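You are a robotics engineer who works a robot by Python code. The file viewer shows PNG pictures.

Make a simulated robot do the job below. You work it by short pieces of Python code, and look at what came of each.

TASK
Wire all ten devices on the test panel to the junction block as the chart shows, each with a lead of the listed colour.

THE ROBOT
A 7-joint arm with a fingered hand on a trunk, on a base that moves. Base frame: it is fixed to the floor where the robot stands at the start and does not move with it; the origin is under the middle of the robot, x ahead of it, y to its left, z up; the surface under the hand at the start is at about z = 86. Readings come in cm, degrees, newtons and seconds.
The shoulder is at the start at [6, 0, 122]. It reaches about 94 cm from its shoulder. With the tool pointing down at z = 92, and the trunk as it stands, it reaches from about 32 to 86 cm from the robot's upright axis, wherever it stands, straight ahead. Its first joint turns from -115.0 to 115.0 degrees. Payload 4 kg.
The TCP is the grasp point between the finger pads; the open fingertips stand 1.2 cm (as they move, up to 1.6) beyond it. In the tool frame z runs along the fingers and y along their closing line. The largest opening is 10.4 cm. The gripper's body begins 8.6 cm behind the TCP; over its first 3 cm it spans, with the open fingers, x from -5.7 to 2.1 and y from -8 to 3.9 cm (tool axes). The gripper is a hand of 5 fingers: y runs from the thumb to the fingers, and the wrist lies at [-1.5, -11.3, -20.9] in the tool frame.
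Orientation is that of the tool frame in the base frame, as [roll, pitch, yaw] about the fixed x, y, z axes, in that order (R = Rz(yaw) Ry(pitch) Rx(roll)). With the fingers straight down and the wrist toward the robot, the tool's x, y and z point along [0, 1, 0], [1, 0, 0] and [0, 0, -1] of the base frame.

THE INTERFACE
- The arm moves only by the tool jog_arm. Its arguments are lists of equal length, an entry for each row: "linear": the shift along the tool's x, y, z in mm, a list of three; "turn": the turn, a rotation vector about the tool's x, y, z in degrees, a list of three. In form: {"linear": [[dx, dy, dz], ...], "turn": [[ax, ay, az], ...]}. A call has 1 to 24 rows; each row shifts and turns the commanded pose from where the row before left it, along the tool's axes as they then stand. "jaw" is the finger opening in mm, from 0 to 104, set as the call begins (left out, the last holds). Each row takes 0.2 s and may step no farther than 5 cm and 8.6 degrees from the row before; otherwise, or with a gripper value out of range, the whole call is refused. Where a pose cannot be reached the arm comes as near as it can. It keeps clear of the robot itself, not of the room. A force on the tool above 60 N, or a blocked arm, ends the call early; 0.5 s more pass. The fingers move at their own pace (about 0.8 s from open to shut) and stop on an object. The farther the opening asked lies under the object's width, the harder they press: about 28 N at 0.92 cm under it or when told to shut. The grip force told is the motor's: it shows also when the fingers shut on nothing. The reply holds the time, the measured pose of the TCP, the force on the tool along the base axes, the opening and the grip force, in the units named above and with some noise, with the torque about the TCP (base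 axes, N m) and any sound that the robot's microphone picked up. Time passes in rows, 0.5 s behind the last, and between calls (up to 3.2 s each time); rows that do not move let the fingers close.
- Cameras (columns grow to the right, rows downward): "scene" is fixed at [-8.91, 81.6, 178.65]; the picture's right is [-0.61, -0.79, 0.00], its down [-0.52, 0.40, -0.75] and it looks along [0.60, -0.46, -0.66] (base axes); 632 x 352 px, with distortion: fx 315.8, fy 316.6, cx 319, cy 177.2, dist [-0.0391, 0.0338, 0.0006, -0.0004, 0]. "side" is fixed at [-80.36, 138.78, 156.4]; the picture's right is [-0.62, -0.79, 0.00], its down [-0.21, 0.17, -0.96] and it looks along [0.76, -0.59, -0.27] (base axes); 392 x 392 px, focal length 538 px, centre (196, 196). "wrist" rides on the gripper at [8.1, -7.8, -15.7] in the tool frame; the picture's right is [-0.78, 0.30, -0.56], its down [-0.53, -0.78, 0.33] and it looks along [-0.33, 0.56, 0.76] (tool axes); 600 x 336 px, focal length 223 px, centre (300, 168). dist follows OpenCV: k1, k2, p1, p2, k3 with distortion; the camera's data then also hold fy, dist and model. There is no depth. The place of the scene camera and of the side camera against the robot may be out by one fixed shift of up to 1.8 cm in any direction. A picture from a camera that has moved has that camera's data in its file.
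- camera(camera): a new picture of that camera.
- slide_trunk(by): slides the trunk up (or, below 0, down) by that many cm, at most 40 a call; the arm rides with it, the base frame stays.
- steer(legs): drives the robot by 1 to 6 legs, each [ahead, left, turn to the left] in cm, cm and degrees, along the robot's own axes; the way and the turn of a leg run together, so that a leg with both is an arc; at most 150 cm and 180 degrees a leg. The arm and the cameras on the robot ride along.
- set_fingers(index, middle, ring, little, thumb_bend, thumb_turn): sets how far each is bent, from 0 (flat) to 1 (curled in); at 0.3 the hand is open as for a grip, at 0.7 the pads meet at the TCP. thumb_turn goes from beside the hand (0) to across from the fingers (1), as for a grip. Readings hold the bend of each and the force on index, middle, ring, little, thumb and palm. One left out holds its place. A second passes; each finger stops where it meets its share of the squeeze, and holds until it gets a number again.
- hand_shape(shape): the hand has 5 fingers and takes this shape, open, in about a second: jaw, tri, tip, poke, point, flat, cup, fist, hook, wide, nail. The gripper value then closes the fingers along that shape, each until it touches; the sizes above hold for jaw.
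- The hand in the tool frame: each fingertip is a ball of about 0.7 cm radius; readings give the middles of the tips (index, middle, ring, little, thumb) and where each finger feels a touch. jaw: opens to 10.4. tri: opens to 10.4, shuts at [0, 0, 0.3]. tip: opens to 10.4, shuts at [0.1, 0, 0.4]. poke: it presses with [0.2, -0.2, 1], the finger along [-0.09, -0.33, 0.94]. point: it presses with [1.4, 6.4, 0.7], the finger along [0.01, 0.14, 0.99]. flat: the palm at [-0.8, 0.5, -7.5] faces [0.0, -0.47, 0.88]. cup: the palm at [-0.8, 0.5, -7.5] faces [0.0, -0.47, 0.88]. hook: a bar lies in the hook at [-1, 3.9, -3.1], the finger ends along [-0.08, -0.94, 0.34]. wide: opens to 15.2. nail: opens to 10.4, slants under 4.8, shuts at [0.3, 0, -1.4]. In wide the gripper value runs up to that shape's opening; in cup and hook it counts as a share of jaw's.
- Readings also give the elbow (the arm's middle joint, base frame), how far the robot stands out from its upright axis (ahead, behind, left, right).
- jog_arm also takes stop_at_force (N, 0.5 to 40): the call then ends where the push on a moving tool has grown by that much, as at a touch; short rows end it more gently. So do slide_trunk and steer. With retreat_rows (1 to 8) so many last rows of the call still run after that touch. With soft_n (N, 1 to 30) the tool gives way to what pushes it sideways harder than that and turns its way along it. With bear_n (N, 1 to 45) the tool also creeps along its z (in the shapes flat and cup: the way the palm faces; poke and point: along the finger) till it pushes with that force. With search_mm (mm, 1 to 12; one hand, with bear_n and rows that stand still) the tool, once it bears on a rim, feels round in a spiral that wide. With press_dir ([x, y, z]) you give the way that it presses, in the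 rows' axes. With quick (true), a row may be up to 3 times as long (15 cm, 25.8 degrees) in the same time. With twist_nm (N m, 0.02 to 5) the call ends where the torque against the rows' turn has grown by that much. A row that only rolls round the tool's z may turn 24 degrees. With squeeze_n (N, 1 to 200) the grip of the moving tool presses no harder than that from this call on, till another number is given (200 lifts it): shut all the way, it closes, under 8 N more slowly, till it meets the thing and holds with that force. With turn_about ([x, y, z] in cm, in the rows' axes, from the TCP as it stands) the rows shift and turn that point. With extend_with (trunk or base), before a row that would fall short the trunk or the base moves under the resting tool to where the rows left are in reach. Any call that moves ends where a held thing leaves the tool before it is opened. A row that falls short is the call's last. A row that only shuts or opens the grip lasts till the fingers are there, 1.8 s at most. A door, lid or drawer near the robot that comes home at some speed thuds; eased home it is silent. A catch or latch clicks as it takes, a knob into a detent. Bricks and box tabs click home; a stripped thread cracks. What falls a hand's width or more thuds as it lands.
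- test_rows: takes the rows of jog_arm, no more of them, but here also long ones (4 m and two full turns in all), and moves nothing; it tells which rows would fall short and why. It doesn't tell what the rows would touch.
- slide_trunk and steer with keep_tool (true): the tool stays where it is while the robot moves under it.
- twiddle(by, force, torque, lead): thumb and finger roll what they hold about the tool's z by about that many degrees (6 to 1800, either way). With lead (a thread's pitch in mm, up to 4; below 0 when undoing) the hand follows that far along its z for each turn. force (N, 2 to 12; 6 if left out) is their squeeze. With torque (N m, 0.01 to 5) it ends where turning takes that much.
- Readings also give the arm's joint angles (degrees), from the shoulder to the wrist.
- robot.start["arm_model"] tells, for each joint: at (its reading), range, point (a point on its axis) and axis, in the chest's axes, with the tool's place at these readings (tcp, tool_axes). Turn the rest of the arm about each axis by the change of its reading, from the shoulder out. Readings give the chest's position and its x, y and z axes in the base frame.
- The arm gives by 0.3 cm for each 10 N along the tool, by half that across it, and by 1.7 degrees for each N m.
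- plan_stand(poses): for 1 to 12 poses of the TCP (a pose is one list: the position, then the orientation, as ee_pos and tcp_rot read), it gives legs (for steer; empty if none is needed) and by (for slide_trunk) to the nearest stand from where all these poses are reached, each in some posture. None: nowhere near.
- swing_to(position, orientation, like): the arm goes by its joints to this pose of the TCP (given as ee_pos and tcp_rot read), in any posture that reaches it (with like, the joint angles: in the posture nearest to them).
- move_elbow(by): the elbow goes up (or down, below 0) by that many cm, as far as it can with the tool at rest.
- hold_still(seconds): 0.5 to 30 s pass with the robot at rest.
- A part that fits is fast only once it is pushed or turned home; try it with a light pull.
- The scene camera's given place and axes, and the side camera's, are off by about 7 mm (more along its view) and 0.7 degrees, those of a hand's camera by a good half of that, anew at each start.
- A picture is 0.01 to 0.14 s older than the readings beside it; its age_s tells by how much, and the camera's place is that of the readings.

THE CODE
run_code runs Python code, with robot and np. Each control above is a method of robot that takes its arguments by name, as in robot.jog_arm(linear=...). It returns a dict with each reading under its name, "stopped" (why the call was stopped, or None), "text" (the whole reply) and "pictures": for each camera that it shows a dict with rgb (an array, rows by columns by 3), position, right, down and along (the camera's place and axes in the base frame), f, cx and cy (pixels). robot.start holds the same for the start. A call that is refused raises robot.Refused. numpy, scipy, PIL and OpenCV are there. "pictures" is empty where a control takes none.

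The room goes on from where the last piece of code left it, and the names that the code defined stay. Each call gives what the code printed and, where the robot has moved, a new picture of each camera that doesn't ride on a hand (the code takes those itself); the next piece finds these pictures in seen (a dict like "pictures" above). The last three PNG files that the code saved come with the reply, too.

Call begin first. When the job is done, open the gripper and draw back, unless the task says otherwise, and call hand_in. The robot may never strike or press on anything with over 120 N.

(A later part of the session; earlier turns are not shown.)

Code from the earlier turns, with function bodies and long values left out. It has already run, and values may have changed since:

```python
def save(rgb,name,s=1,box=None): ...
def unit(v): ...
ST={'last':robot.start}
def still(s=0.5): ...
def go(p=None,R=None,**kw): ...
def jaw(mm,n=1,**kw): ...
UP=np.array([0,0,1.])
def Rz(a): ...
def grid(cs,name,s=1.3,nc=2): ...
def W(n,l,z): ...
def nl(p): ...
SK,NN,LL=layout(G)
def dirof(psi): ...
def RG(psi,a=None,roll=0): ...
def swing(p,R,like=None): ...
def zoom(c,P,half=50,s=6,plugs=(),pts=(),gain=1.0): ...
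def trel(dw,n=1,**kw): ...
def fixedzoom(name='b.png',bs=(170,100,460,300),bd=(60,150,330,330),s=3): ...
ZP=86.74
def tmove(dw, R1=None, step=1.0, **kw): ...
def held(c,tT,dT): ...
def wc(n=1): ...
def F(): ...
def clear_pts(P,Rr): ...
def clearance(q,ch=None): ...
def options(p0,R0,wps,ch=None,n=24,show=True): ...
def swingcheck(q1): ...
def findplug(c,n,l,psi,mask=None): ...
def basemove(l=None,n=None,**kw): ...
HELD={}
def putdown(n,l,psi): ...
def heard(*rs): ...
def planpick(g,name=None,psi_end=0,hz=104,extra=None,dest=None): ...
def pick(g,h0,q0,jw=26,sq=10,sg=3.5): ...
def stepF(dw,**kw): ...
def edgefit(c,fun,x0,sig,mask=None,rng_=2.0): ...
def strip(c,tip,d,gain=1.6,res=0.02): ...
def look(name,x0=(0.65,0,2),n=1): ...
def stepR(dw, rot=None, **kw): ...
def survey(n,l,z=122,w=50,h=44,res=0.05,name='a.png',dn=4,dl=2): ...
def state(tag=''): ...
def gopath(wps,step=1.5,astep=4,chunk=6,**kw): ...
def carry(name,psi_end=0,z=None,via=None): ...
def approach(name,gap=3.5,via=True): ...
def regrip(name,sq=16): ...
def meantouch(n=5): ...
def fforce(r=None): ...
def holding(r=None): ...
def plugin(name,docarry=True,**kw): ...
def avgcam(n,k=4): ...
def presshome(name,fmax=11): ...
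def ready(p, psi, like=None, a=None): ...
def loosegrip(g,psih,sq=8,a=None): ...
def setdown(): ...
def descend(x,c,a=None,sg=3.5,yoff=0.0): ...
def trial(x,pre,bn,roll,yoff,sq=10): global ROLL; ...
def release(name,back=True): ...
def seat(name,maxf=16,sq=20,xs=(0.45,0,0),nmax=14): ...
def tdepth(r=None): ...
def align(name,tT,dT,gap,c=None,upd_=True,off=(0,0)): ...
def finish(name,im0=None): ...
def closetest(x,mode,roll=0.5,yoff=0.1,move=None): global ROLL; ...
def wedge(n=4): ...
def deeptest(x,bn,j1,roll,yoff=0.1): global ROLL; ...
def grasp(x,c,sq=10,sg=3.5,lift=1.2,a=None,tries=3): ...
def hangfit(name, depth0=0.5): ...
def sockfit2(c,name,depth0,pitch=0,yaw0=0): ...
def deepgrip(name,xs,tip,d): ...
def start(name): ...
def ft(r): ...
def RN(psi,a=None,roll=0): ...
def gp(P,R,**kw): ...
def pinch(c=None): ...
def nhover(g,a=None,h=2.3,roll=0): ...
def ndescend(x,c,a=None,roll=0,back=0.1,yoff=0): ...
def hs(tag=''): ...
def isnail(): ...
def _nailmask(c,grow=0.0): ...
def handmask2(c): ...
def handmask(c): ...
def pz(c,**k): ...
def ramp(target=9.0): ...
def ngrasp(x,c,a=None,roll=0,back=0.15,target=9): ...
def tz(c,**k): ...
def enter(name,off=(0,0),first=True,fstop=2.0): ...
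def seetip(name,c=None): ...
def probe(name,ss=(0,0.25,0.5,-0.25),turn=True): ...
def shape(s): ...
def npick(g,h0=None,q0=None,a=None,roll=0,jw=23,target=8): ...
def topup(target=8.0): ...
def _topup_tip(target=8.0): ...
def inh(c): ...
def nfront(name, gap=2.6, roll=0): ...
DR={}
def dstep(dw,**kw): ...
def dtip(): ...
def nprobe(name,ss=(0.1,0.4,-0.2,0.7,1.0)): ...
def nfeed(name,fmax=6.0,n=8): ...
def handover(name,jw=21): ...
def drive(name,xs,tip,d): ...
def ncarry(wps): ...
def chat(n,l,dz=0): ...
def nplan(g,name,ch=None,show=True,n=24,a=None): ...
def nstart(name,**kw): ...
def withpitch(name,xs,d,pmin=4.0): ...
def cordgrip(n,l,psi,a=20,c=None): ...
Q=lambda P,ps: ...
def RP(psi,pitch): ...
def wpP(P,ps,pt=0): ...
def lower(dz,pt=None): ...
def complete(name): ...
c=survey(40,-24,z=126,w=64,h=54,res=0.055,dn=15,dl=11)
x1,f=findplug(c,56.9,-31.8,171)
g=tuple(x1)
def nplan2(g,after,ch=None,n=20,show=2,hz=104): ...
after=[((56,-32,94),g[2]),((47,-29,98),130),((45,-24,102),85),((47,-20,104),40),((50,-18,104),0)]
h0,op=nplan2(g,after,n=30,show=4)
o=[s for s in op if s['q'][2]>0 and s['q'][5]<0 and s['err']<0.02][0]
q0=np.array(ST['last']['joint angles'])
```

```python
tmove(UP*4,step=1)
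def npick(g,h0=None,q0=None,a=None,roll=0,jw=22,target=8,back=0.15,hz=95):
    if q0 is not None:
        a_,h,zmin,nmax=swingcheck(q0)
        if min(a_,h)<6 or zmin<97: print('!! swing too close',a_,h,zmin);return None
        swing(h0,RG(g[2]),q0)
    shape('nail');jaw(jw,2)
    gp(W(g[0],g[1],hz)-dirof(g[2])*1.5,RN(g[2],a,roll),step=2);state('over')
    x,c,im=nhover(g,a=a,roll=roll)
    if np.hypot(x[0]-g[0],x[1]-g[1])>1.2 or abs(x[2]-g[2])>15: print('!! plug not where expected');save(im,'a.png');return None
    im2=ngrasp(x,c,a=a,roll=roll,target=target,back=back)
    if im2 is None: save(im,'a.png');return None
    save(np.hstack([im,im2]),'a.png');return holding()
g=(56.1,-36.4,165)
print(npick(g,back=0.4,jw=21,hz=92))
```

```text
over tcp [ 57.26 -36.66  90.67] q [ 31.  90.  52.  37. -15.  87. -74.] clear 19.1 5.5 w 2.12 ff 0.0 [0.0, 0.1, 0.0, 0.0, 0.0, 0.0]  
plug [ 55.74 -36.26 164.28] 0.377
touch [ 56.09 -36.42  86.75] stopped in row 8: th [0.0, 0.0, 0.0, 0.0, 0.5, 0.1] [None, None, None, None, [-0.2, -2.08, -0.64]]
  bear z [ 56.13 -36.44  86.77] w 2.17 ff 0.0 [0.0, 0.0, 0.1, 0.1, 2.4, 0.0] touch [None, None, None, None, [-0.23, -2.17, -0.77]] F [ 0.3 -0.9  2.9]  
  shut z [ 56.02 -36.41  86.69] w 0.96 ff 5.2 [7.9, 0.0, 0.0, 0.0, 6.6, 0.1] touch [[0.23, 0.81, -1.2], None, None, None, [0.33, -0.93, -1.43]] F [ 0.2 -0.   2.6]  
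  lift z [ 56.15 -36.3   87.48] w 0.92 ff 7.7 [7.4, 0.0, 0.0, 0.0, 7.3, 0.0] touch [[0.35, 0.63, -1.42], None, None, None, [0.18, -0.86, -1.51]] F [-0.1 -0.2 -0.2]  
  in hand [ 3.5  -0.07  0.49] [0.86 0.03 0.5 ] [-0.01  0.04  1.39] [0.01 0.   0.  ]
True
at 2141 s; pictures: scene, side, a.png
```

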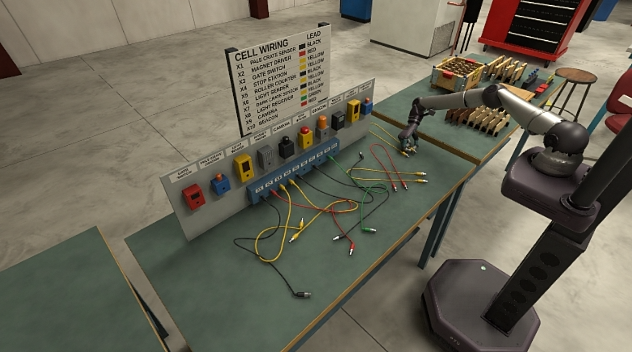

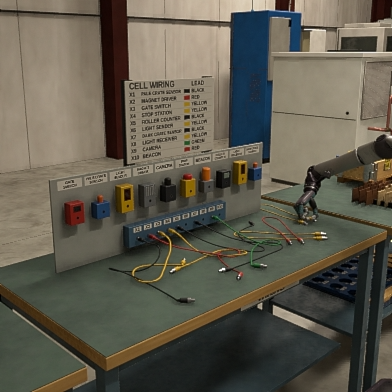

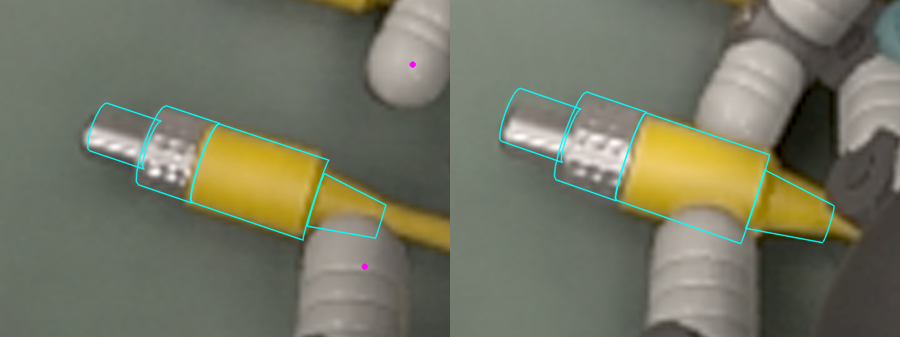

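```python
ok=ncarry([((55,-36,96),164),((48,-33,104),125),((47,-30,111),85),((49,-28,117),40),((53,-28,120),0)]);state()
if ok:
    basemove(l=-10,n=-2.5);hs();ok=ncarry([((56,-4,116),0)]);basemove(l=10);hs();state()
fixedzoom('b.png',bs=(200,100,470,320),bd=(60,100,340,330),s=3)
```

```text
carry z [ 54.81 -36.05  95.98] w 0.92 ff 8.0 [7.3, 0.0, 0.0, 0.0, 7.3, 0.0] touch [[0.38, 0.54, -1.43], None, None, None, [0.25, -0.77, -1.52]] F [-1.2  0.6  0.3]  
 carry z [ 48.06 -32.91 104.14] w 0.92 ff 7.1 [7.5, 0.0, 0.0, 0.0, 7.5, 0.0] touch [[0.46, 0.6, -1.43], None, None, None, [0.32, -0.9, -1.52]] F [-0.5 -0.7 -0.1]  
 carry z [ 47.24 -30.03 110.82] w 0.93 ff 7.9 [7.5, 0.0, 0.0, 0.0, 7.3, 0.1] touch [[0.34, 0.56, -1.39], None, None, None, [0.33, -0.8, -1.53]] F [-0.2 -0.3  0.1]  
 carry z [ 48.76 -27.85 116.91] w 0.94 ff 7.5 [7.8, 0.1, 0.0, 0.1, 7.8, 0.0] touch [[0.28, 0.55, -1.43], None, None, None, [0.41, -0.81, -1.49]] F [-0.5  0.6  0. ]  
 carry z [ 52.9  -28.14 120.05] w 0.94 ff 7.5 [7.7, 0.0, 0.1, 0.0, 7.6, 0.0] touch [[0.47, 0.6, -1.35], None, None, None, [0.46, -0.74, -1.52]] F [-0.3  0.4 -1.2]  
 tcp [ 53.42 -28.2  118.7 ] q [ -3.  22.  24. 101. 118. -67. -24.] clear 46.9 25.3 w 0.94 ff 7.5 [7.7, 0.0, 0.1, 0.0, 7.6, 0.0]  
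base [ -2.47 -10.03   0.15 121.84] None
 z [ 53.78  -5.16 120.07] w 0.95 ff 7.1 [8.1, 0.0, 0.0, 0.1, 8.1, 0.0] touch [[0.26, 0.72, -1.41], None, None, None, [0.27, -0.72, -1.46]] F [ 0.4 -0.1 -0.2]  
 carry z [ 55.87  -4.25 116.15] w 0.95 ff 7.3 [8.2, 0.1, 0.0, 0.0, 8.2, 0.1] touch [[0.28, 0.74, -1.43], None, None, None, [0.27, -0.85, -1.49]] F [-0.8 -0.  -0.2]  
base [ -2.39  10.14   0.15 122.08] None
 z [ 56.05  15.98 116.08] w 0.95 ff 7.4 [8.3, 0.0, 0.0, 0.0, 8.3, 0.0] touch [[0.32, 0.66, -1.39], None, None, None, [0.3, -0.86, -1.5]] F [1.1 0.2 0.4]  
 tcp [ 56.57  15.92 114.73] q [ -5.  30.  23.  98. 114. -66. -20.] clear 40.3 21.3 w 0.95 ff 7.4 [8.3, 0.0, 0.0, 0.0, 8.3, 0.0]
at 2163 s; pictures: scene, side, b.png
```

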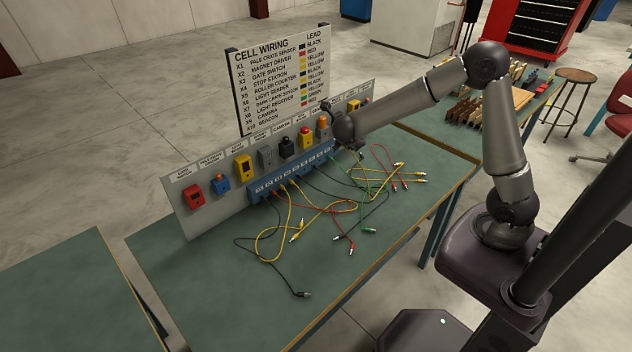

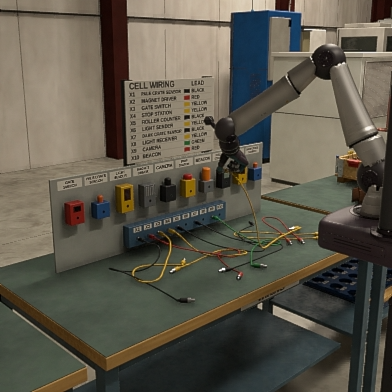

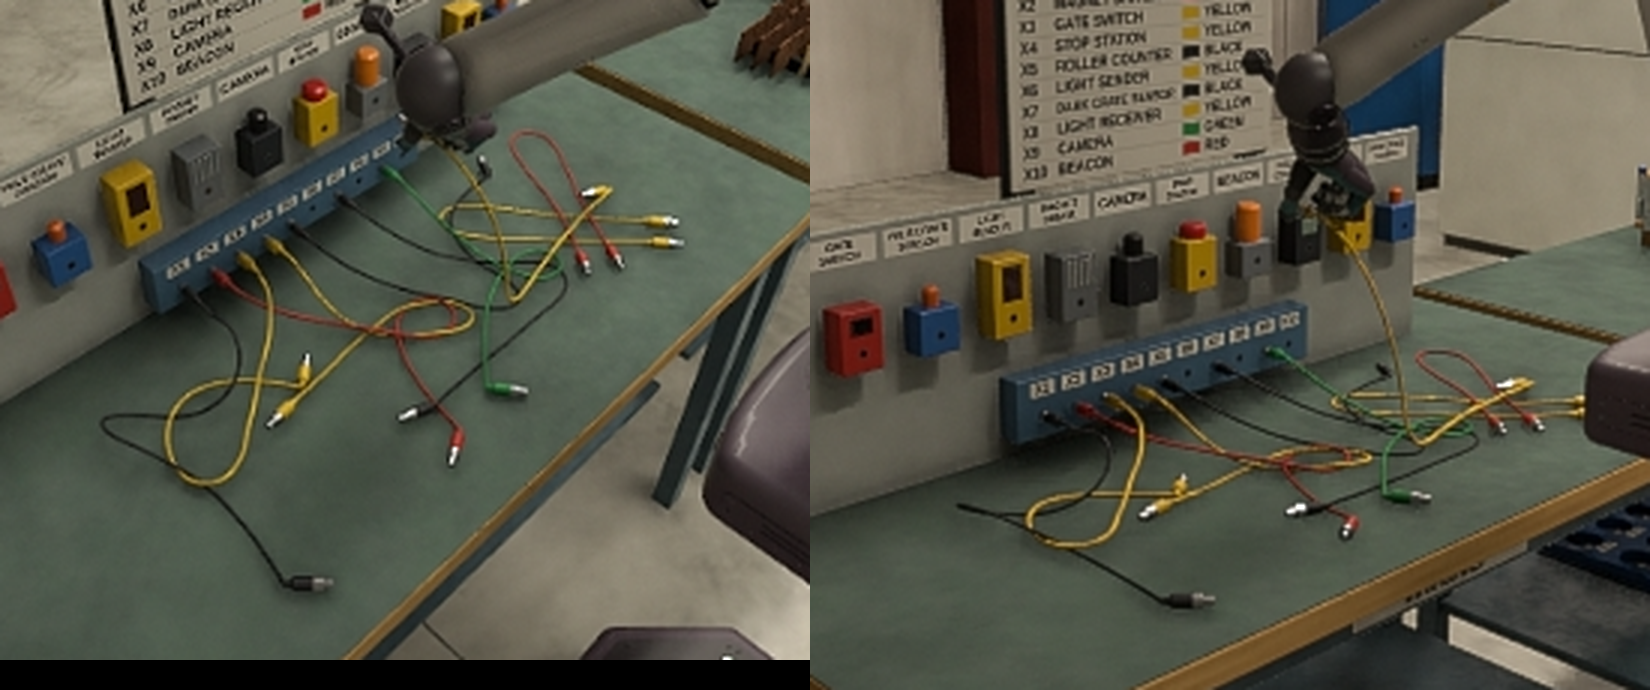

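```python
def nprobe(name,ss=(0.1,0.35,-0.12,0.55,0.75)):
    ims=[];v=dtip()-(DR['p']+DR['cam']);v=unit(v-NN*(v@NN))
    for s in ss:
        for it in range(3):
            dw=SK[name]+v*s-NN*0.35-dtip()
            if it and np.linalg.norm(dw)<0.07: break
            n=int(np.ceil(np.linalg.norm(dw)/0.6));trel(dw,n);DR['p']=DR['p']+dw;still();c=wc(1);inh(c)
        f0=nl(np.array(ST['last']['mean force']))
        for i in range(6):
            r,f_=dstep(NN*0.17)
            if f0[0]-f_[0]>1.7 or r['stopped'] or not holding(): break
        c=wc(1);t,d=inh(c);e=nl(dtip()-SK[name]);e[0]+=0.02*f_[0]
        if 0.1<e[0]<=0.25 and -f_[0]<3.2 and holding():
            r,f_=dstep(NN*0.15+LL*np.clip(f_[1]*0.05,-0.1,0.1));c=wc(1);t,d=inh(c);e=nl(dtip()-SK[name]);e[0]+=0.02*f_[0];i+=1
        print('  probe',s,'steps',i+1,'tip',e,'yaw %.1f'%np.degrees(nl(DR['R']@d)[1]),'F',f_,r['finger forces'][0],r['gripper_width'])
        ims.append(tz(c,gain=1.6,half=50,s=4))
        if not holding(): return False,ims
        if e[0]>0.23: HELD['s']=s;return True,ims
        dstep(NN*-0.6)
    return False,ims
def nstart(name,ss=(0.1,0.35,-0.12,0.55,0.75),**kw):
    im0=nfront(name,**kw)
    if im0 is None: return False
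    ok,ims=nprobe(name,ss);ims=[im0]+ims
    if ok:
        ok,i2=nfeed(name,fmax=8,n=6);ims+=i2
    grid(ims,'a.png',1,3);print('started',ok);return ok
if ncarry([((63,15,104),0),((69,15,95),0)]):
    ok=nstart('X6');state()
```

```text
carry z [ 63.02  14.9  104.06] w 0.93 ff 7.9 [8.0, 0.0, 0.1, 0.1, 7.9, 0.1] touch [[0.3, 0.63, -1.35], None, None, None, [0.29, -0.81, -1.56]] F [-0.  -0.4 -0.5]  
 carry z [68.85 14.97 94.96] w 0.85 ff 7.6 [7.0, 0.1, 0.0, 0.0, 7.2, 0.0] touch [[0.27, 0.7, -1.45], None, None, None, [0.26, -0.77, -1.41]] F [ 0.   0.1 -0.9]  
  front: tip [-3.3   0.48  0.05] yaw 5.2 F [-0.2  0.1 -0.4] 5.9
 loc [('X6', 0.92), ('X8', 0.94), ('X10', 0.92)] shift [-0.02  0.06 -0.05] res 0.1
  front: tip [-2.62  0.06 -0.01] yaw 1.5 F [-0.2  0.3 -0.1] 5.8
  probe 0.1 steps 3 tip [ 0.02 -0.08 -0.09] yaw 1.6 F [-2.61 -0.24 -0.34] 9.6 0.86
  probe 0.35 steps 5 tip [ 0.28  0.03 -0.32] yaw 3.1 F [-4.33 -0.05 -0.12] 9.7 0.84
  feed: pinch [-3.26 -0.22 -0.31] tip [ 0.39  0.02 -0.21] yaw 2.8 F [-4.57 -0.43 -0.59] 10.3 0.83 
  feed: pinch [-3.13 -0.22 -0.2 ] tip [ 0.49  0.05 -0.12] yaw 3.6 F [-5.13 -0.13 -0.46] 10.4 0.83 
  feed: pinch [-3.   -0.24 -0.1 ] tip [ 0.58  0.11 -0.02] yaw 4.6 F [-6.52 -1.08 -0.57] 10.5 0.83 
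started True
 tcp [74.58 14.62 90.29] q [ -8.  79.  17.  49. 104. -61. -22.] clear 18.9 0.7 w 0.83 ff 10.0 [10.5, 0.0, 0.0, 0.0, 13.1, 0.1]
at 2192 s; pictures: scene, side, a.png
```

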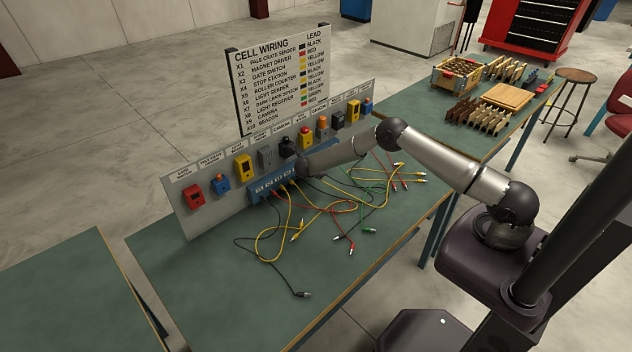

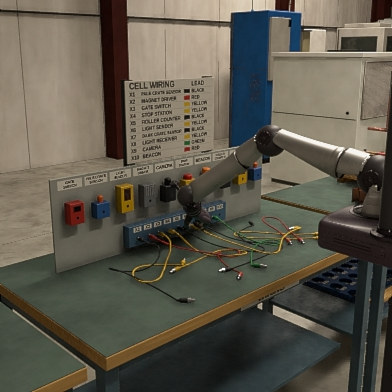

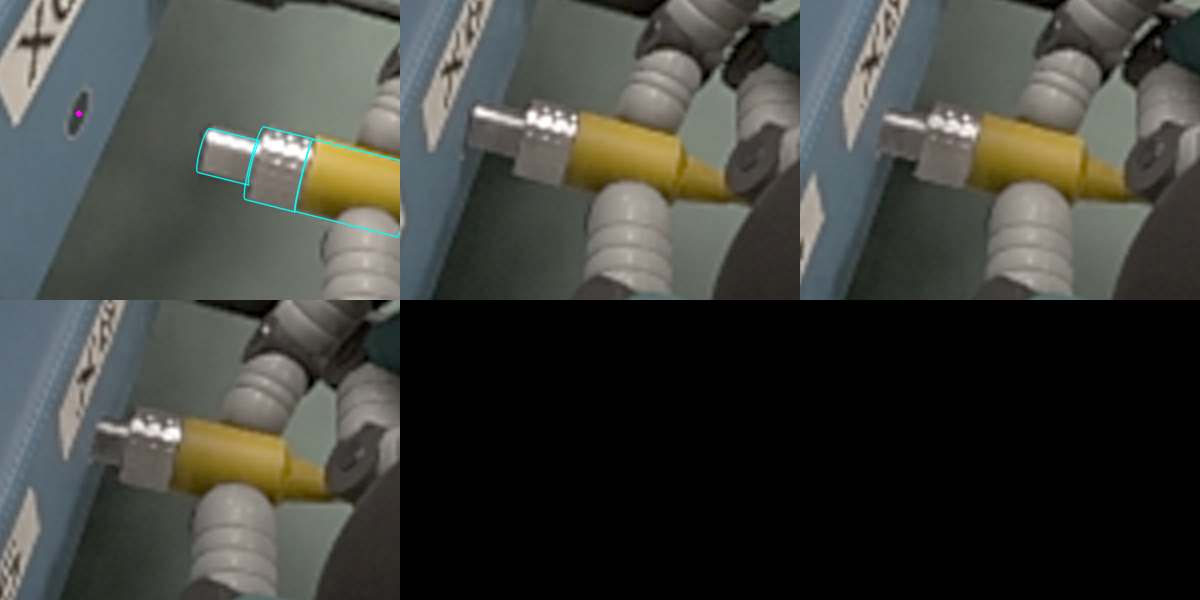

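```python
print(ST['last'].get('touch'))
def handover(name,jw=19):
    f_=nl(np.array(ST['last']['mean force']));trel(NN*min(f_[0]+2,0)*0.04);r=jaw(jw,3);print('   open',r['finger forces'],r['gripper_width'],heard(r))
    r=tmove(UP*3.2-NN*2.0,step=0.8,stop_at_force=4)
    if r['stopped']: print('   !!',r['stopped'])
    shape('tip');jaw(24,4)
    return hangfit(name,0.6)
complete('X6')
```

```text
[[0.3, 0.68, -1.4], None, None, None, [0.33, -0.79, -1.27]]
   open [4.5, 0.0, 0.0, 0.1, 7.9, 0.0] 2.22 
   hang: views [0.5  0.01 6.04] [ 0.47 -0.01  5.91] pitch -0.4 yaw 5.9 -> [0.48 0.01 5.87]
   deep grip w 1.29 [9.8, 0.1, 0.0, 0.0, 9.0, 0.0] (array([0.21, 0.18]), array([0.34, 0.16])) [-1.12 -0.78 -0.19]
   seen [ 0.57  0.05 -1.19] pinch [-2.94 -0.05 -0.15] | push 0.24 [-8.29 -1.19 -0.15] 18.7  
   seen [ 0.61 -0.01 -0.8 ] pinch [-2.86 -0.13 -0.15] | push 0.24 [-11.1   -0.73  -0.39] 18.7  
   seen [ 0.67 -0.    0.87] pinch [-2.73 -0.24 -0.17] | push 0.24 [-10.49  -0.17   0.15] 19.0 snap 
   seen [ 1.06  0.04 -0.8 ] pinch [-2.39 -0.12 -0.18] | push 0.2 [-11.5   -0.54  -0.95] 19.3  
 released; depth fit [ 1.04 -0.02 -0.51]   
RESULT X6 True
 tcp [71.74 14.74 94.9 ] q [ -8.  69.  15.  65. 101. -59. -10.] clear 23.0 4.9 w 2.73 ff 0.1 [0.0, 0.0, 0.0, 0.1, 0.1, 0.0]
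at 2228 s; pictures: scene, side, b.png, a.png
```

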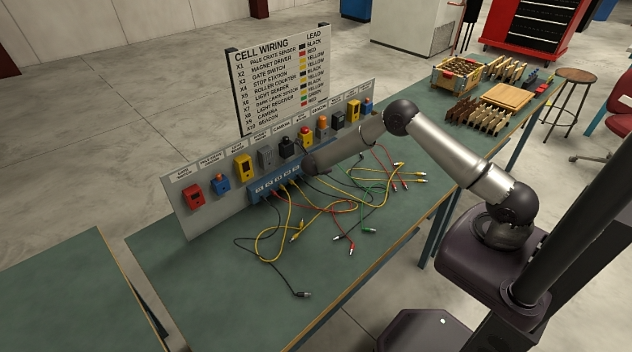

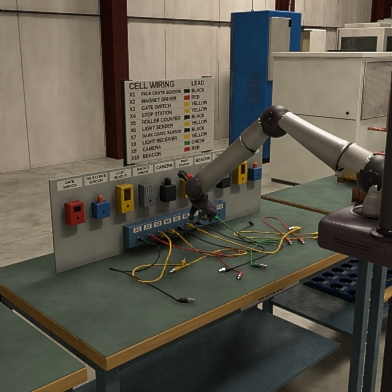

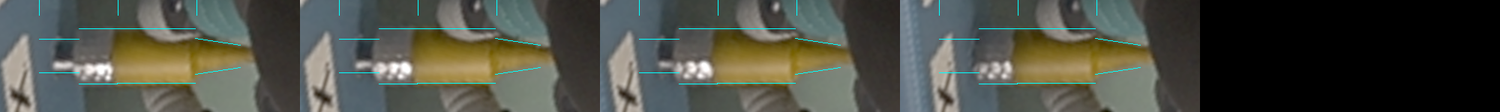

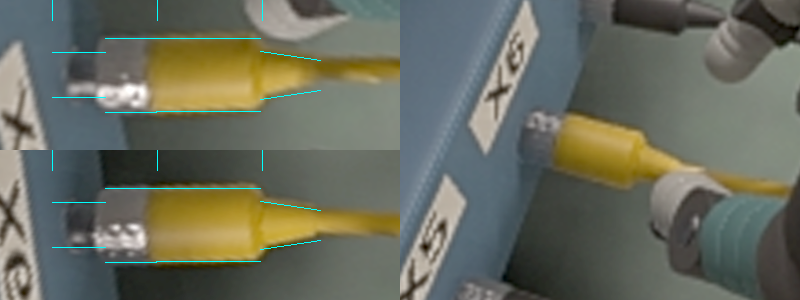

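```python
go(W(58,10,106),RG(0),step=2.5);basemove(l=-8,n=-3)
c=survey(40,-22,z=124,w=60,h=50,res=0.055,dn=15,dl=12);save(c['rgb'],'b.png',1.6)
```

```text
base [ -3.17  -8.05   0.06 121.91] None
survey tcp [ 36.72 -23.88 104.81] q [ 68.  18.  38. 132. 142. -14. -73.] clear 47.6 18.3 w 2.73 ff 0.1 [0.0, 0.1, 0.1, 0.0, 0.0, 0.1]
at 2236 s; pictures: scene, side, a.png, b.png
```

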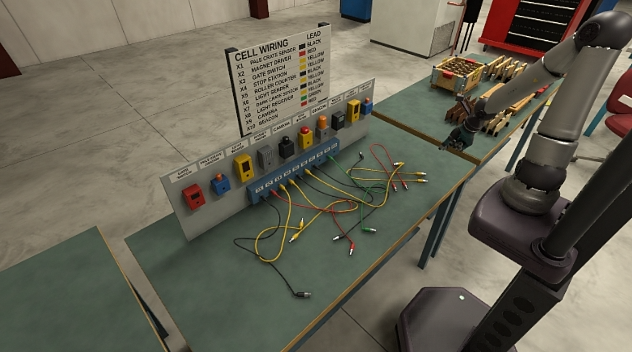

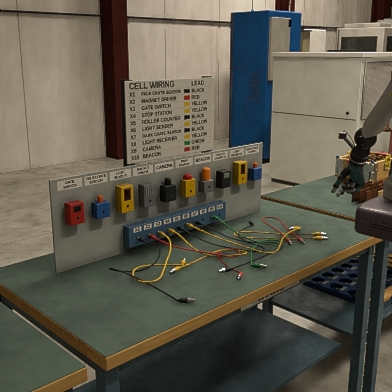

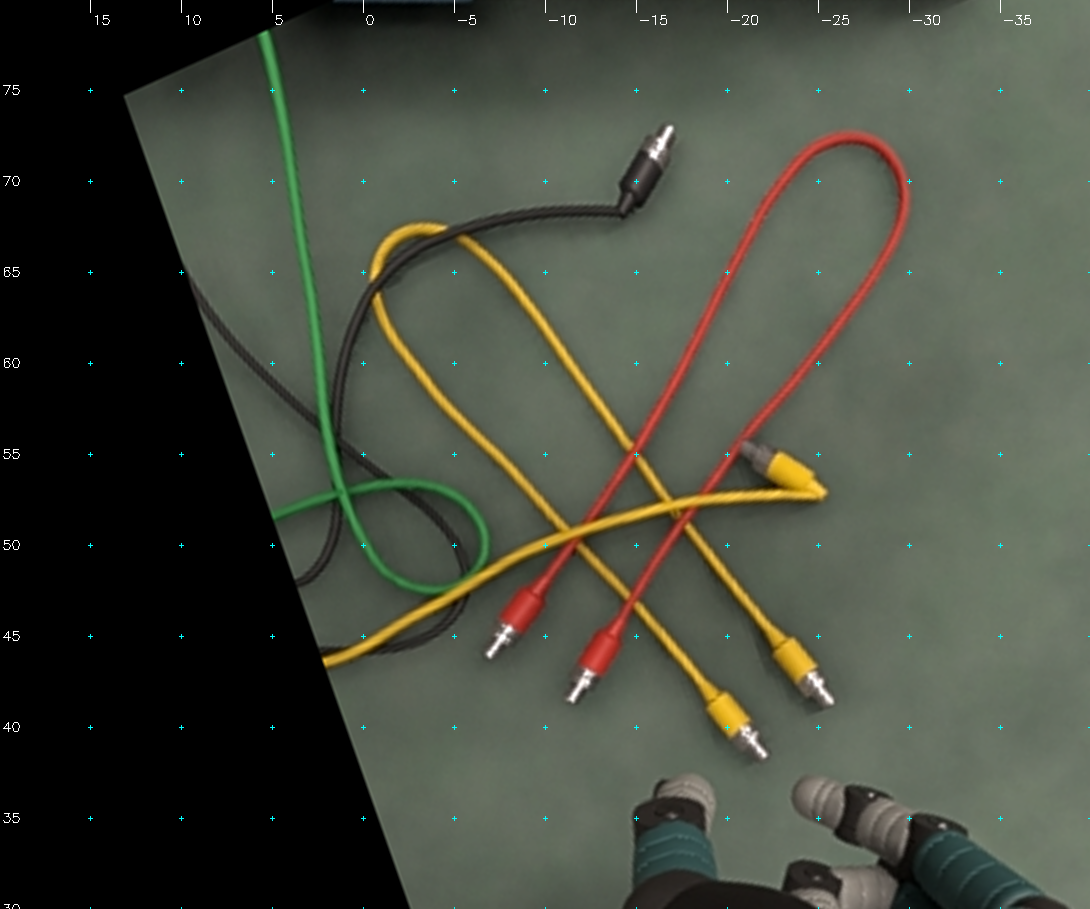

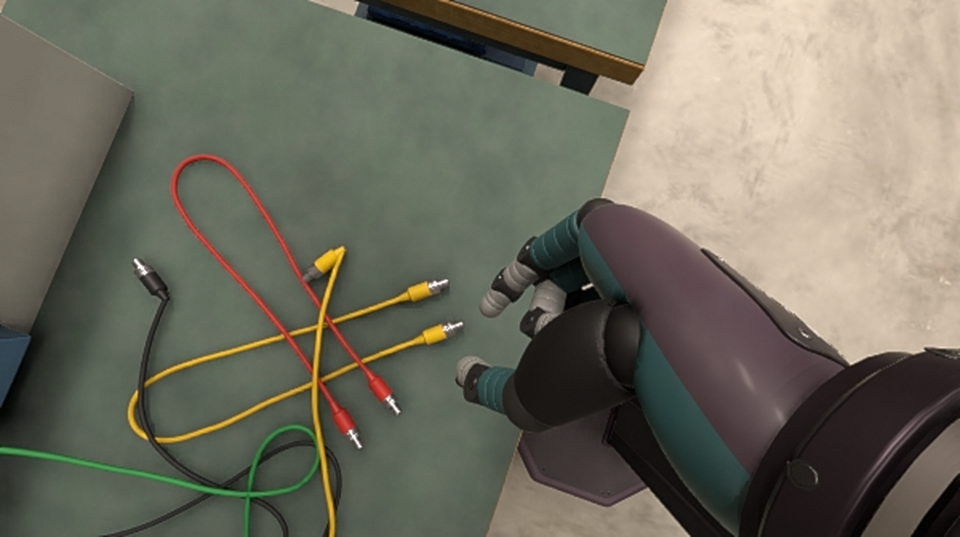

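```python
x1,f=findplug(c,54,-23.5,62);print(x1,f);g=tuple(x1)
after=[((54,-24,90),g[2]),((53,-33,90),10),((52,-37,88),-40),((52,-37,100),-40)]
h0,op=nplan2(g,after,n=24,show=3)
o=[s for s in op if s['q'][2]>0 and s['q'][5]<0 and s['err']<0.02][0]
swing(h0,RG(g[2]),o['q0']);shape('nail');jaw(32,2)
gp(W(g[0],g[1],94)-dirof(g[2])*1.5,RN(g[2]),step=2)
x,c,im=nhover(g);c=wc(2);save(np.hstack([im,zoom(c,W(x[0],x[1],ZP),60,3.75,gain=1.5)]),'a.png')
```

```text
[ 53.63 -23.74  59.32] 0.6967320426249026
   [ 70.  50.  49. 109. -17.  -3.  15.] -> [ 29.  55.  20.  89. 102. -63.  -3.] {'margin': 43.74, 'err': 0.0, 'arm': 23.24, 'hand': 0.03, 'elbow': 132.71, 'trav': 162.39, 'score': 66.33}
   [  5.  43. -34. 109. -68. -47. 103.] -> [-25.  78. -67.  89.  30.  38. 112.] {'margin': 43.73, 'err': 0.0, 'arm': 19.34, 'hand': 0.03, 'elbow': 121.06, 'trav': 152.21, 'score': 52.63}
   [ 25.  38.  -9. 109. -72. -34.  95.] -> [-28.  88. -78.  89.  50.  45.  99.] {'margin': 43.73, 'err': 0.0, 'arm': 17.19, 'hand': 0.03, 'elbow': 115.67, 'trav': 187.33, 'score': 44.76}
plug [ 53.72 -23.56  58.19] 0.68
at 2248 s; pictures: scene, side, a.png
```

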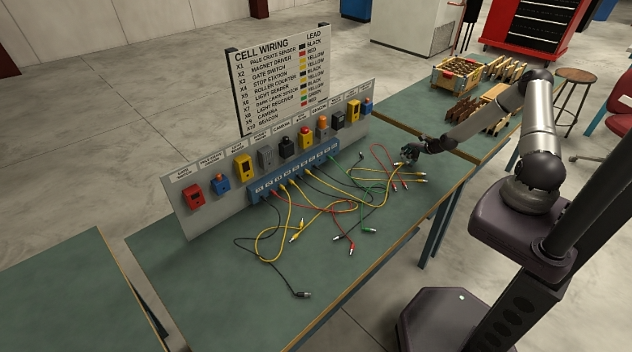

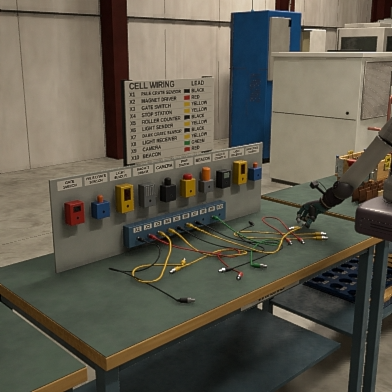

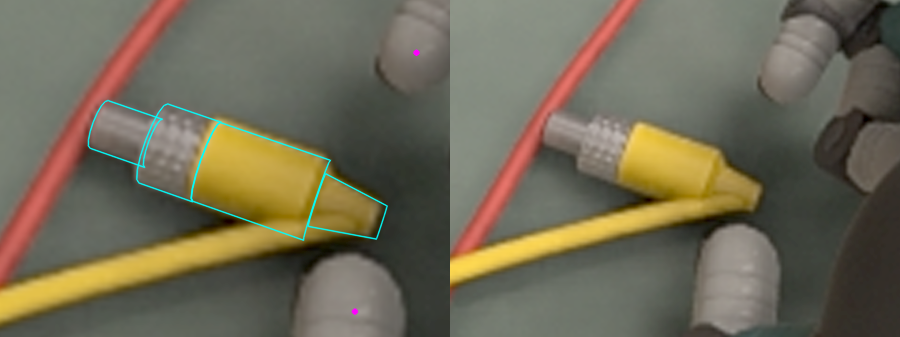

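```python
im2=ngrasp(x,c,back=0.0,target=6)
if im2 is not None: save(im2,'a.png')
hs()
```

```text
touch [ 53.7  -23.64  86.83] stopped in row 8: th [0.1, 0.0, 0.1, 0.0, 0.0, 0.0] None
  bear z [ 53.73 -23.66  86.84] w 3.09 ff 0.1 [1.2, 0.0, 0.0, 0.1, 3.0, 0.0] touch [[-0.27, 1.82, -0.69], None, None, None, [-0.25, -2.74, -0.67]] F [-0.6 -0.1  3.1]  
  shut z [ 53.69 -23.61  86.61] w 1.84 ff 4.7 [3.0, 0.1, 0.0, 0.1, 2.5, 0.0] touch [[0.34, 1.06, -1.37], None, None, None, [-0.16, -1.75, -0.78]] F [-0.5  0.4  1.9]  
  lift z [ 53.65 -23.57  87.04] w 1.21 ff 7.7 [6.5, 0.1, 0.0, 0.0, 6.4, 0.1] touch [[0.22, 0.85, -1.2], None, None, None, [0.27, -0.6, -1.23]] F [-0.4 -0.2  1.9]  
  in hand [3.04 0.25 0.22] [0.86 0.07 0.5 ] [-0.06  0.1   3.54] [-0.01  0.02  0.32]
 z [ 53.65 -23.57  87.04] w 1.21 ff 7.7 [6.5, 0.1, 0.0, 0.0, 6.4, 0.1] touch [[0.22, 0.85, -1.2], None, None, None, [0.27, -0.6, -1.23]] F [-0.4 -0.2  1.9]
at 2258 s; pictures: scene, side, a.png
```

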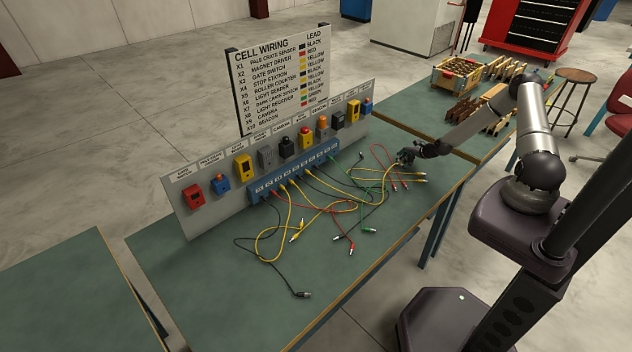

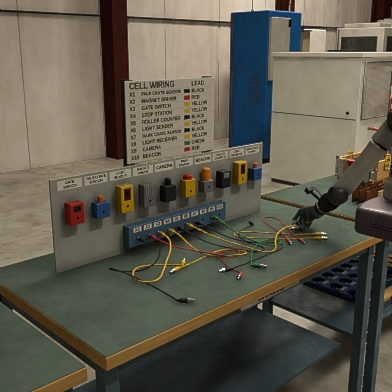

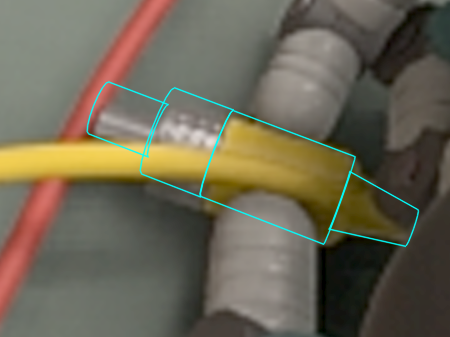

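```python
tmove(UP*1.8,step=0.5);still();hs()
ok=ncarry([((53,-28,89.5),25),((52.5,-33,89),-25)])
c=wc(1);save(tz(c,gain=1.5,half=80,s=3),'a.png')
if ok:
    gp(W(52.5,-33,87.5),RN(-25),step=0.5,stop_at_force=3);r=tmove(UP*-1.0,step=0.2,stop_at_force=2.5);hs('down');jaw(28,4);tmove(UP*4,step=1)
c=survey(38,-34,z=120,w=40,h=40,res=0.05,dn=15,dl=8,name='b.png')
```

```text
z [ 53.61 -23.58  88.71] w 1.15 ff 8.2 [5.2, 0.1, 0.0, 0.1, 5.1, 0.0] touch [[0.19, 0.82, -1.17], None, None, None, [0.21, -0.6, -1.21]] F [ 0.1 -0.1 -0.2]  
 carry z [ 52.92 -27.96  89.55] w 1.15 ff 7.6 [5.3, 0.0, 0.0, 0.0, 5.2, 0.0] touch [[0.22, 0.82, -1.22], None, None, None, [0.23, -0.5, -1.22]] F [ 0.1 -0.8  0.2]  
 carry z [ 52.66 -32.99  88.85] w 1.15 ff 8.3 [5.5, 0.1, 0.0, 0.1, 5.2, 0.1] touch [[0.25, 0.76, -1.18], None, None, None, [0.29, -0.64, -1.23]] F [0.4 0.2 0.3]  
down z [ 52.48 -32.9   86.94] w 1.16 ff 7.7 [5.8, 0.0, 0.1, 0.0, 5.7, 0.1] touch [[0.2, 0.76, -1.24], None, None, None, [0.32, -0.66, -1.16]] F [ 0.5 -0.1  1.5]  stopped in row 5: the for
survey tcp [ 33.56 -35.8  100.8 ] q [ 98.  42.  53. 122. 113. -22. -73.] clear 43.5 14.0 w 2.83 ff 0.1 [0.0, 0.0, 0.1, 0.0, 0.0, 0.0]
at 2277 s; pictures: scene, side, a.png, b.png
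```

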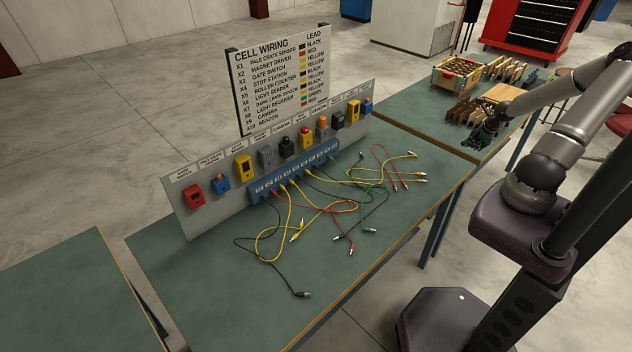

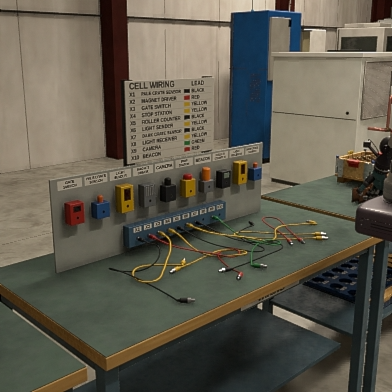

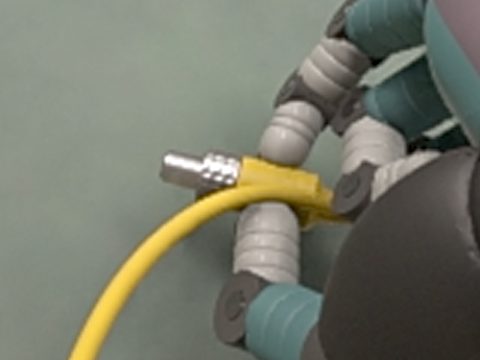

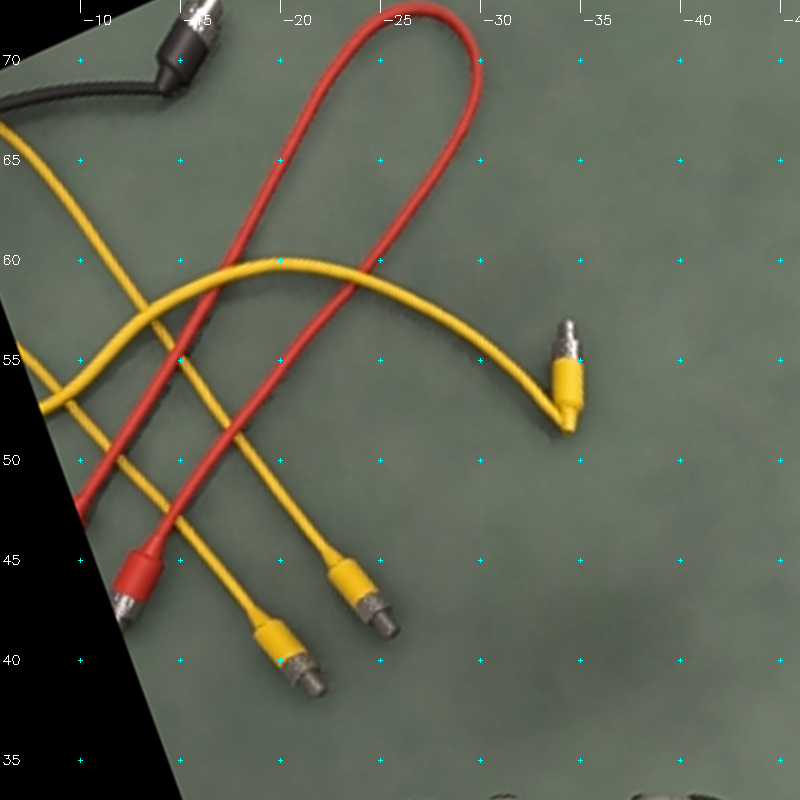

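```python
go(W(52,-28,97),RG(56,15),step=2);state()
ims=cordgrip(57.8,-27.1,58,a=15)
r=tmove(-NN*8.5+LL*0.5,step=0.6,stop_at_force=4);still();tmove(UP*-1.0,step=0.3,stop_at_force=2);jaw(18,3);tmove(UP*4,step=1)
save(np.hstack(ims),'a.png')
c=survey(40,-32,z=120,w=40,h=36,res=0.055,dn=13,dl=6,name='b.png')
```

```text
tcp [ 51.95 -27.92  96.87] q [ 63.  54.  44. 108.  55. -20. -64.] clear 35.6 12.5 w 2.83 ff 0.0 [0.0, 0.1, 0.1, 0.1, 0.0, 0.0]  
bear z [ 57.64 -27.17  86.79] w 1.7 ff 0.0 [0.0, 0.0, 0.0, 0.0, 4.2, 0.1] touch [None, None, None, None, [-0.2, -1.68, -0.84]] F [-0.3 -0.4  2.9]  
survey tcp [ 35.72 -33.74 100.89] q [ 88.  38.  48. 122. 115. -19. -68.] clear 43.3 14.1 w 1.85 ff 0.0 [0.0, 0.0, 0.1, 0.0, 0.0, 0.0]
at 2310 s; pictures: scene, side, a.png, b.png
```

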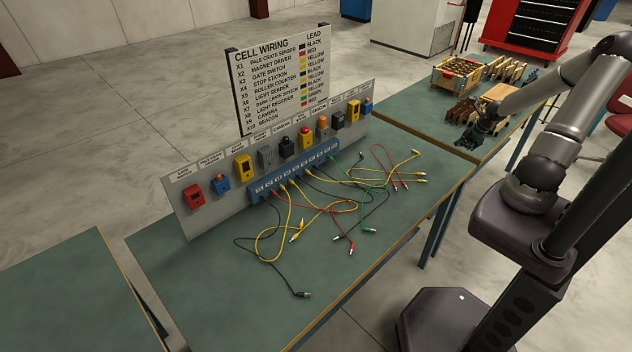

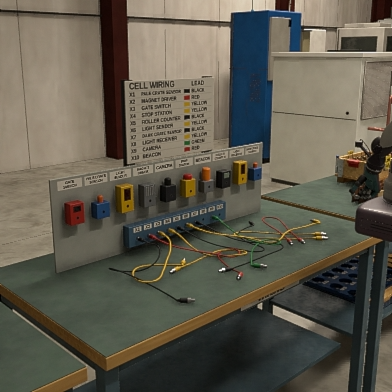

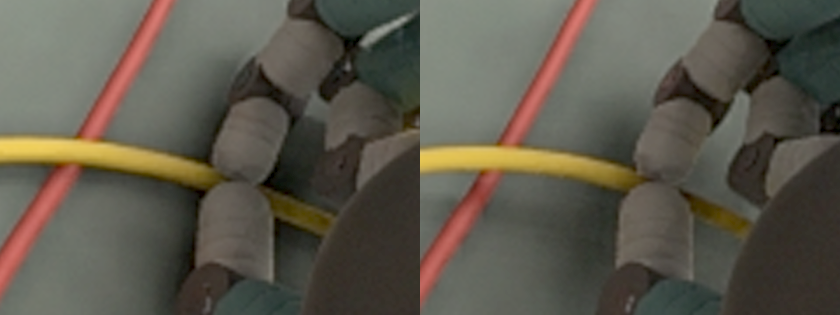

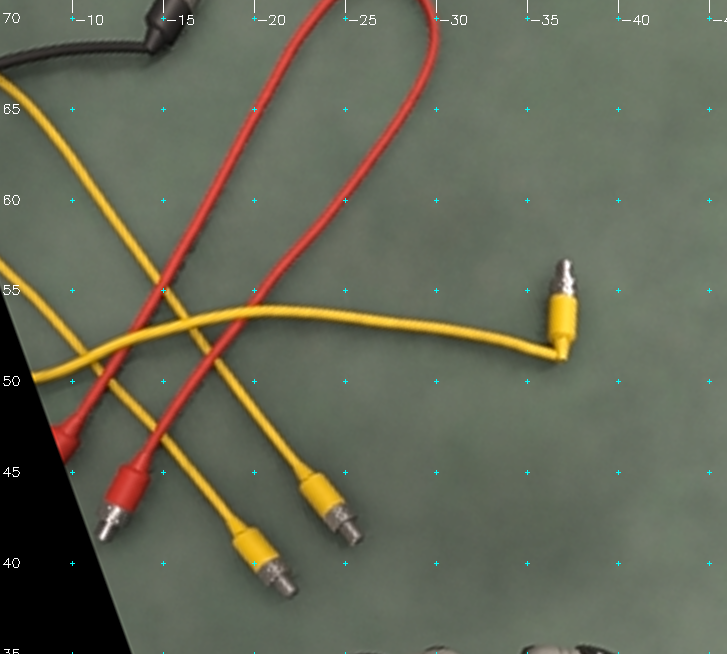

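```python
x1,f=findplug(c,53.5,-37,-3);print(x1,f);g=tuple(x1)
after=[((53,-35,95),0),((52,-25,115),0),((50,-8,130),0)]
h0,op=nplan2(g,after,n=20,show=3)
o=[s for s in op if s['q'][2]>0 and s['q'][5]<0 and s['err']<0.02][0]
ok=npick(g,h0,o['q0'],back=0.05)
if ok and abs(HELD['d'][1])<0.12:
    ok=ncarry(after);state()
```

```text
[ 52.98 -36.9   -1.07] 0.5237066775303609
   [ -3.  44. -35. 108.  32.  -9.  54.] -> [ -79.   55. -106.  101.   29.   56.   77.] {'margin': 33.13, 'err': 0.0, 'arm': 23.62, 'hand': 0.03, 'elbow': 133.65, 'trav': 124.99, 'score': 61.34}
   [ 43.  40.  23. 108.  63. -35.  -2.] -> [ 23.  10.  46. 101. 124. -71. -40.] {'margin': 27.56, 'err': 0.0, 'arm': 24.04, 'hand': 0.03, 'elbow': 134.69, 'trav': 114.97, 'score': 57.65}
   [ -8.  47. -42. 108.   7.  -8.  83.] -> [-83.  39. -96. 101.   4.  52.  96.] {'margin': 28.96, 'err': 0.0, 'arm': 22.5, 'hand': 0.03, 'elbow': 130.85, 'trav': 119.62, 'score': 54.29}
over tcp [ 52.12 -37.    93.63] q [ 41.  55.  20. 105.  53. -41.   6.] clear 31.8 8.2 w 2.17 ff 0.1 [0.0, 0.1, 0.0, 0.0, 0.0, 0.1]  
plug [ 53.18 -36.94   0.49] 0.38
touch [ 53.19 -36.74  86.81] stopped in row 8: th [0.1, 0.1, 0.0, 0.0, 0.1, 0.1] None
  bear z [ 53.17 -36.78  86.77] w 2.21 ff 0.0 [0.0, 0.1, 0.0, 0.1, 0.0, 0.0] touch None F [-1.1  0.5  2.3]  
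  shut z [ 53.25 -36.79  86.93] w 0.8 ff 5.1 [10.0, 0.0, 0.0, 0.1, 7.6, 0.0] touch [[0.21, 0.8, -1.22], None, None, None, [0.27, -0.88, -1.42]] F [0.1 0.6 2.7]  
  lift z [ 53.24 -36.8   87.51] w 0.75 ff 6.4 [8.1, 0.1, 0.1, 0.0, 8.2, 0.1] touch [[0.46, 0.59, -1.29], None, None, None, [0.43, -1.01, -1.4]] F [ 0.1 -0.  -0.5]  
  in hand [ 3.   -0.63  0.32] [ 0.85 -0.17  0.5 ] [ 0.09 -0.39 -8.89] [ 0.   -0.01 -0.64]
at 2329 s; pictures: scene, side, a.png
```

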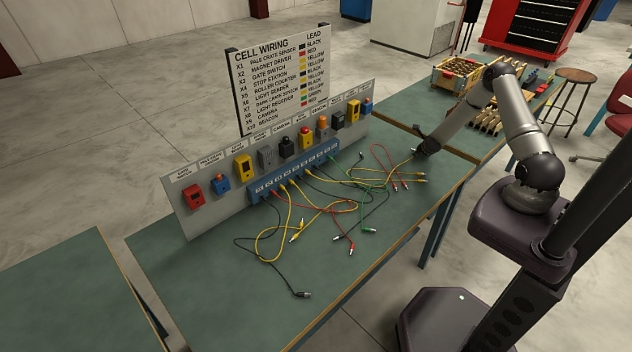

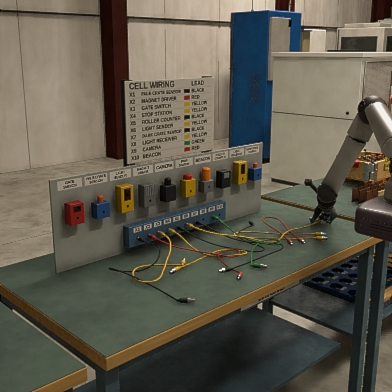

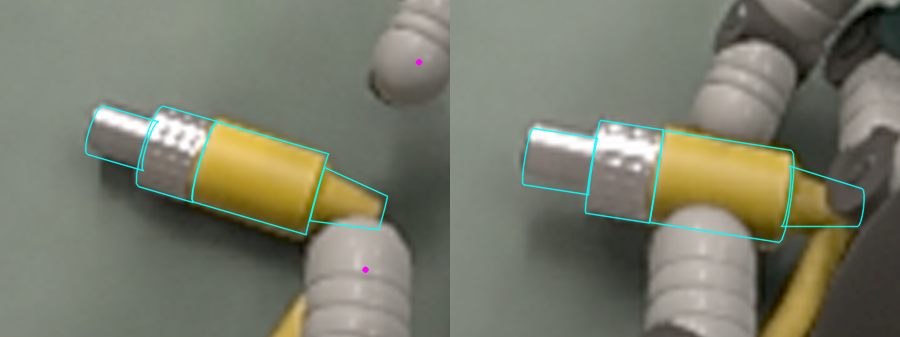

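```python
def reput(dpsi=0):
    c=wc(1);tip,d=held(c,HELD['t'],HELD['d']);b=nl(tip-d*3.25)
    r=tmove(UP*-1.3,step=0.2,stop_at_force=2);jaw(22,4);tmove(UP*2.6);still()
    return (b[0],b[1],np.degrees(np.arctan2(d@LL,d@NN)))
tmove(UP*0.5);tmove(np.zeros(3),Rz(-22));still();inh(wc(1))
g=reput();print(g)
x,c,im=nhover(g);im2=ngrasp(x,c,back=0.15,target=8);save(np.hstack([im,im2]),'a.png')
```

```text
(np.float64(53.278029047029435), np.float64(-36.63573897201253), np.float64(-11.274806134717444))
plug [ 53.39 -36.42 -12.68] 0.351
touch [ 53.32 -36.63  86.75] stopped in row 8: th [0.1, 0.0, 0.1, 0.0, 0.5, 0.0] [None, None, None, None, [-0.19, -2.18, -0.68]]
  bear z [ 53.3  -36.62  86.7 ] w 2.29 ff 0.1 [0.1, 0.0, 0.0, 0.0, 1.3, 0.1] touch [None, None, None, None, [-0.23, -2.07, -0.76]] F [0.6 0.6 2.3]  
  shut z [ 53.32 -36.53  86.79] w 0.94 ff 4.5 [9.1, 0.0, 0.1, 0.0, 7.4, 0.1] touch [[0.18, 0.83, -1.14], None, None, None, [0.26, -0.88, -1.56]] F [0.2 0.3 2.9]  
  lift z [ 53.31 -36.35  87.67] w 0.81 ff 7.0 [7.7, 0.0, 0.1, 0.0, 7.7, 0.1] touch [[0.3, 0.62, -1.25], None, None, None, [0.32, -0.76, -1.37]] F [-0.2 -0.  -0.4]  
  in hand [ 3.05 -0.69  0.26] [ 0.85 -0.18  0.49] [-0.08 -0.22 -9.96] [ 0.   -0.01 -0.32]
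at 2351 s; pictures: scene, side, a.png
```

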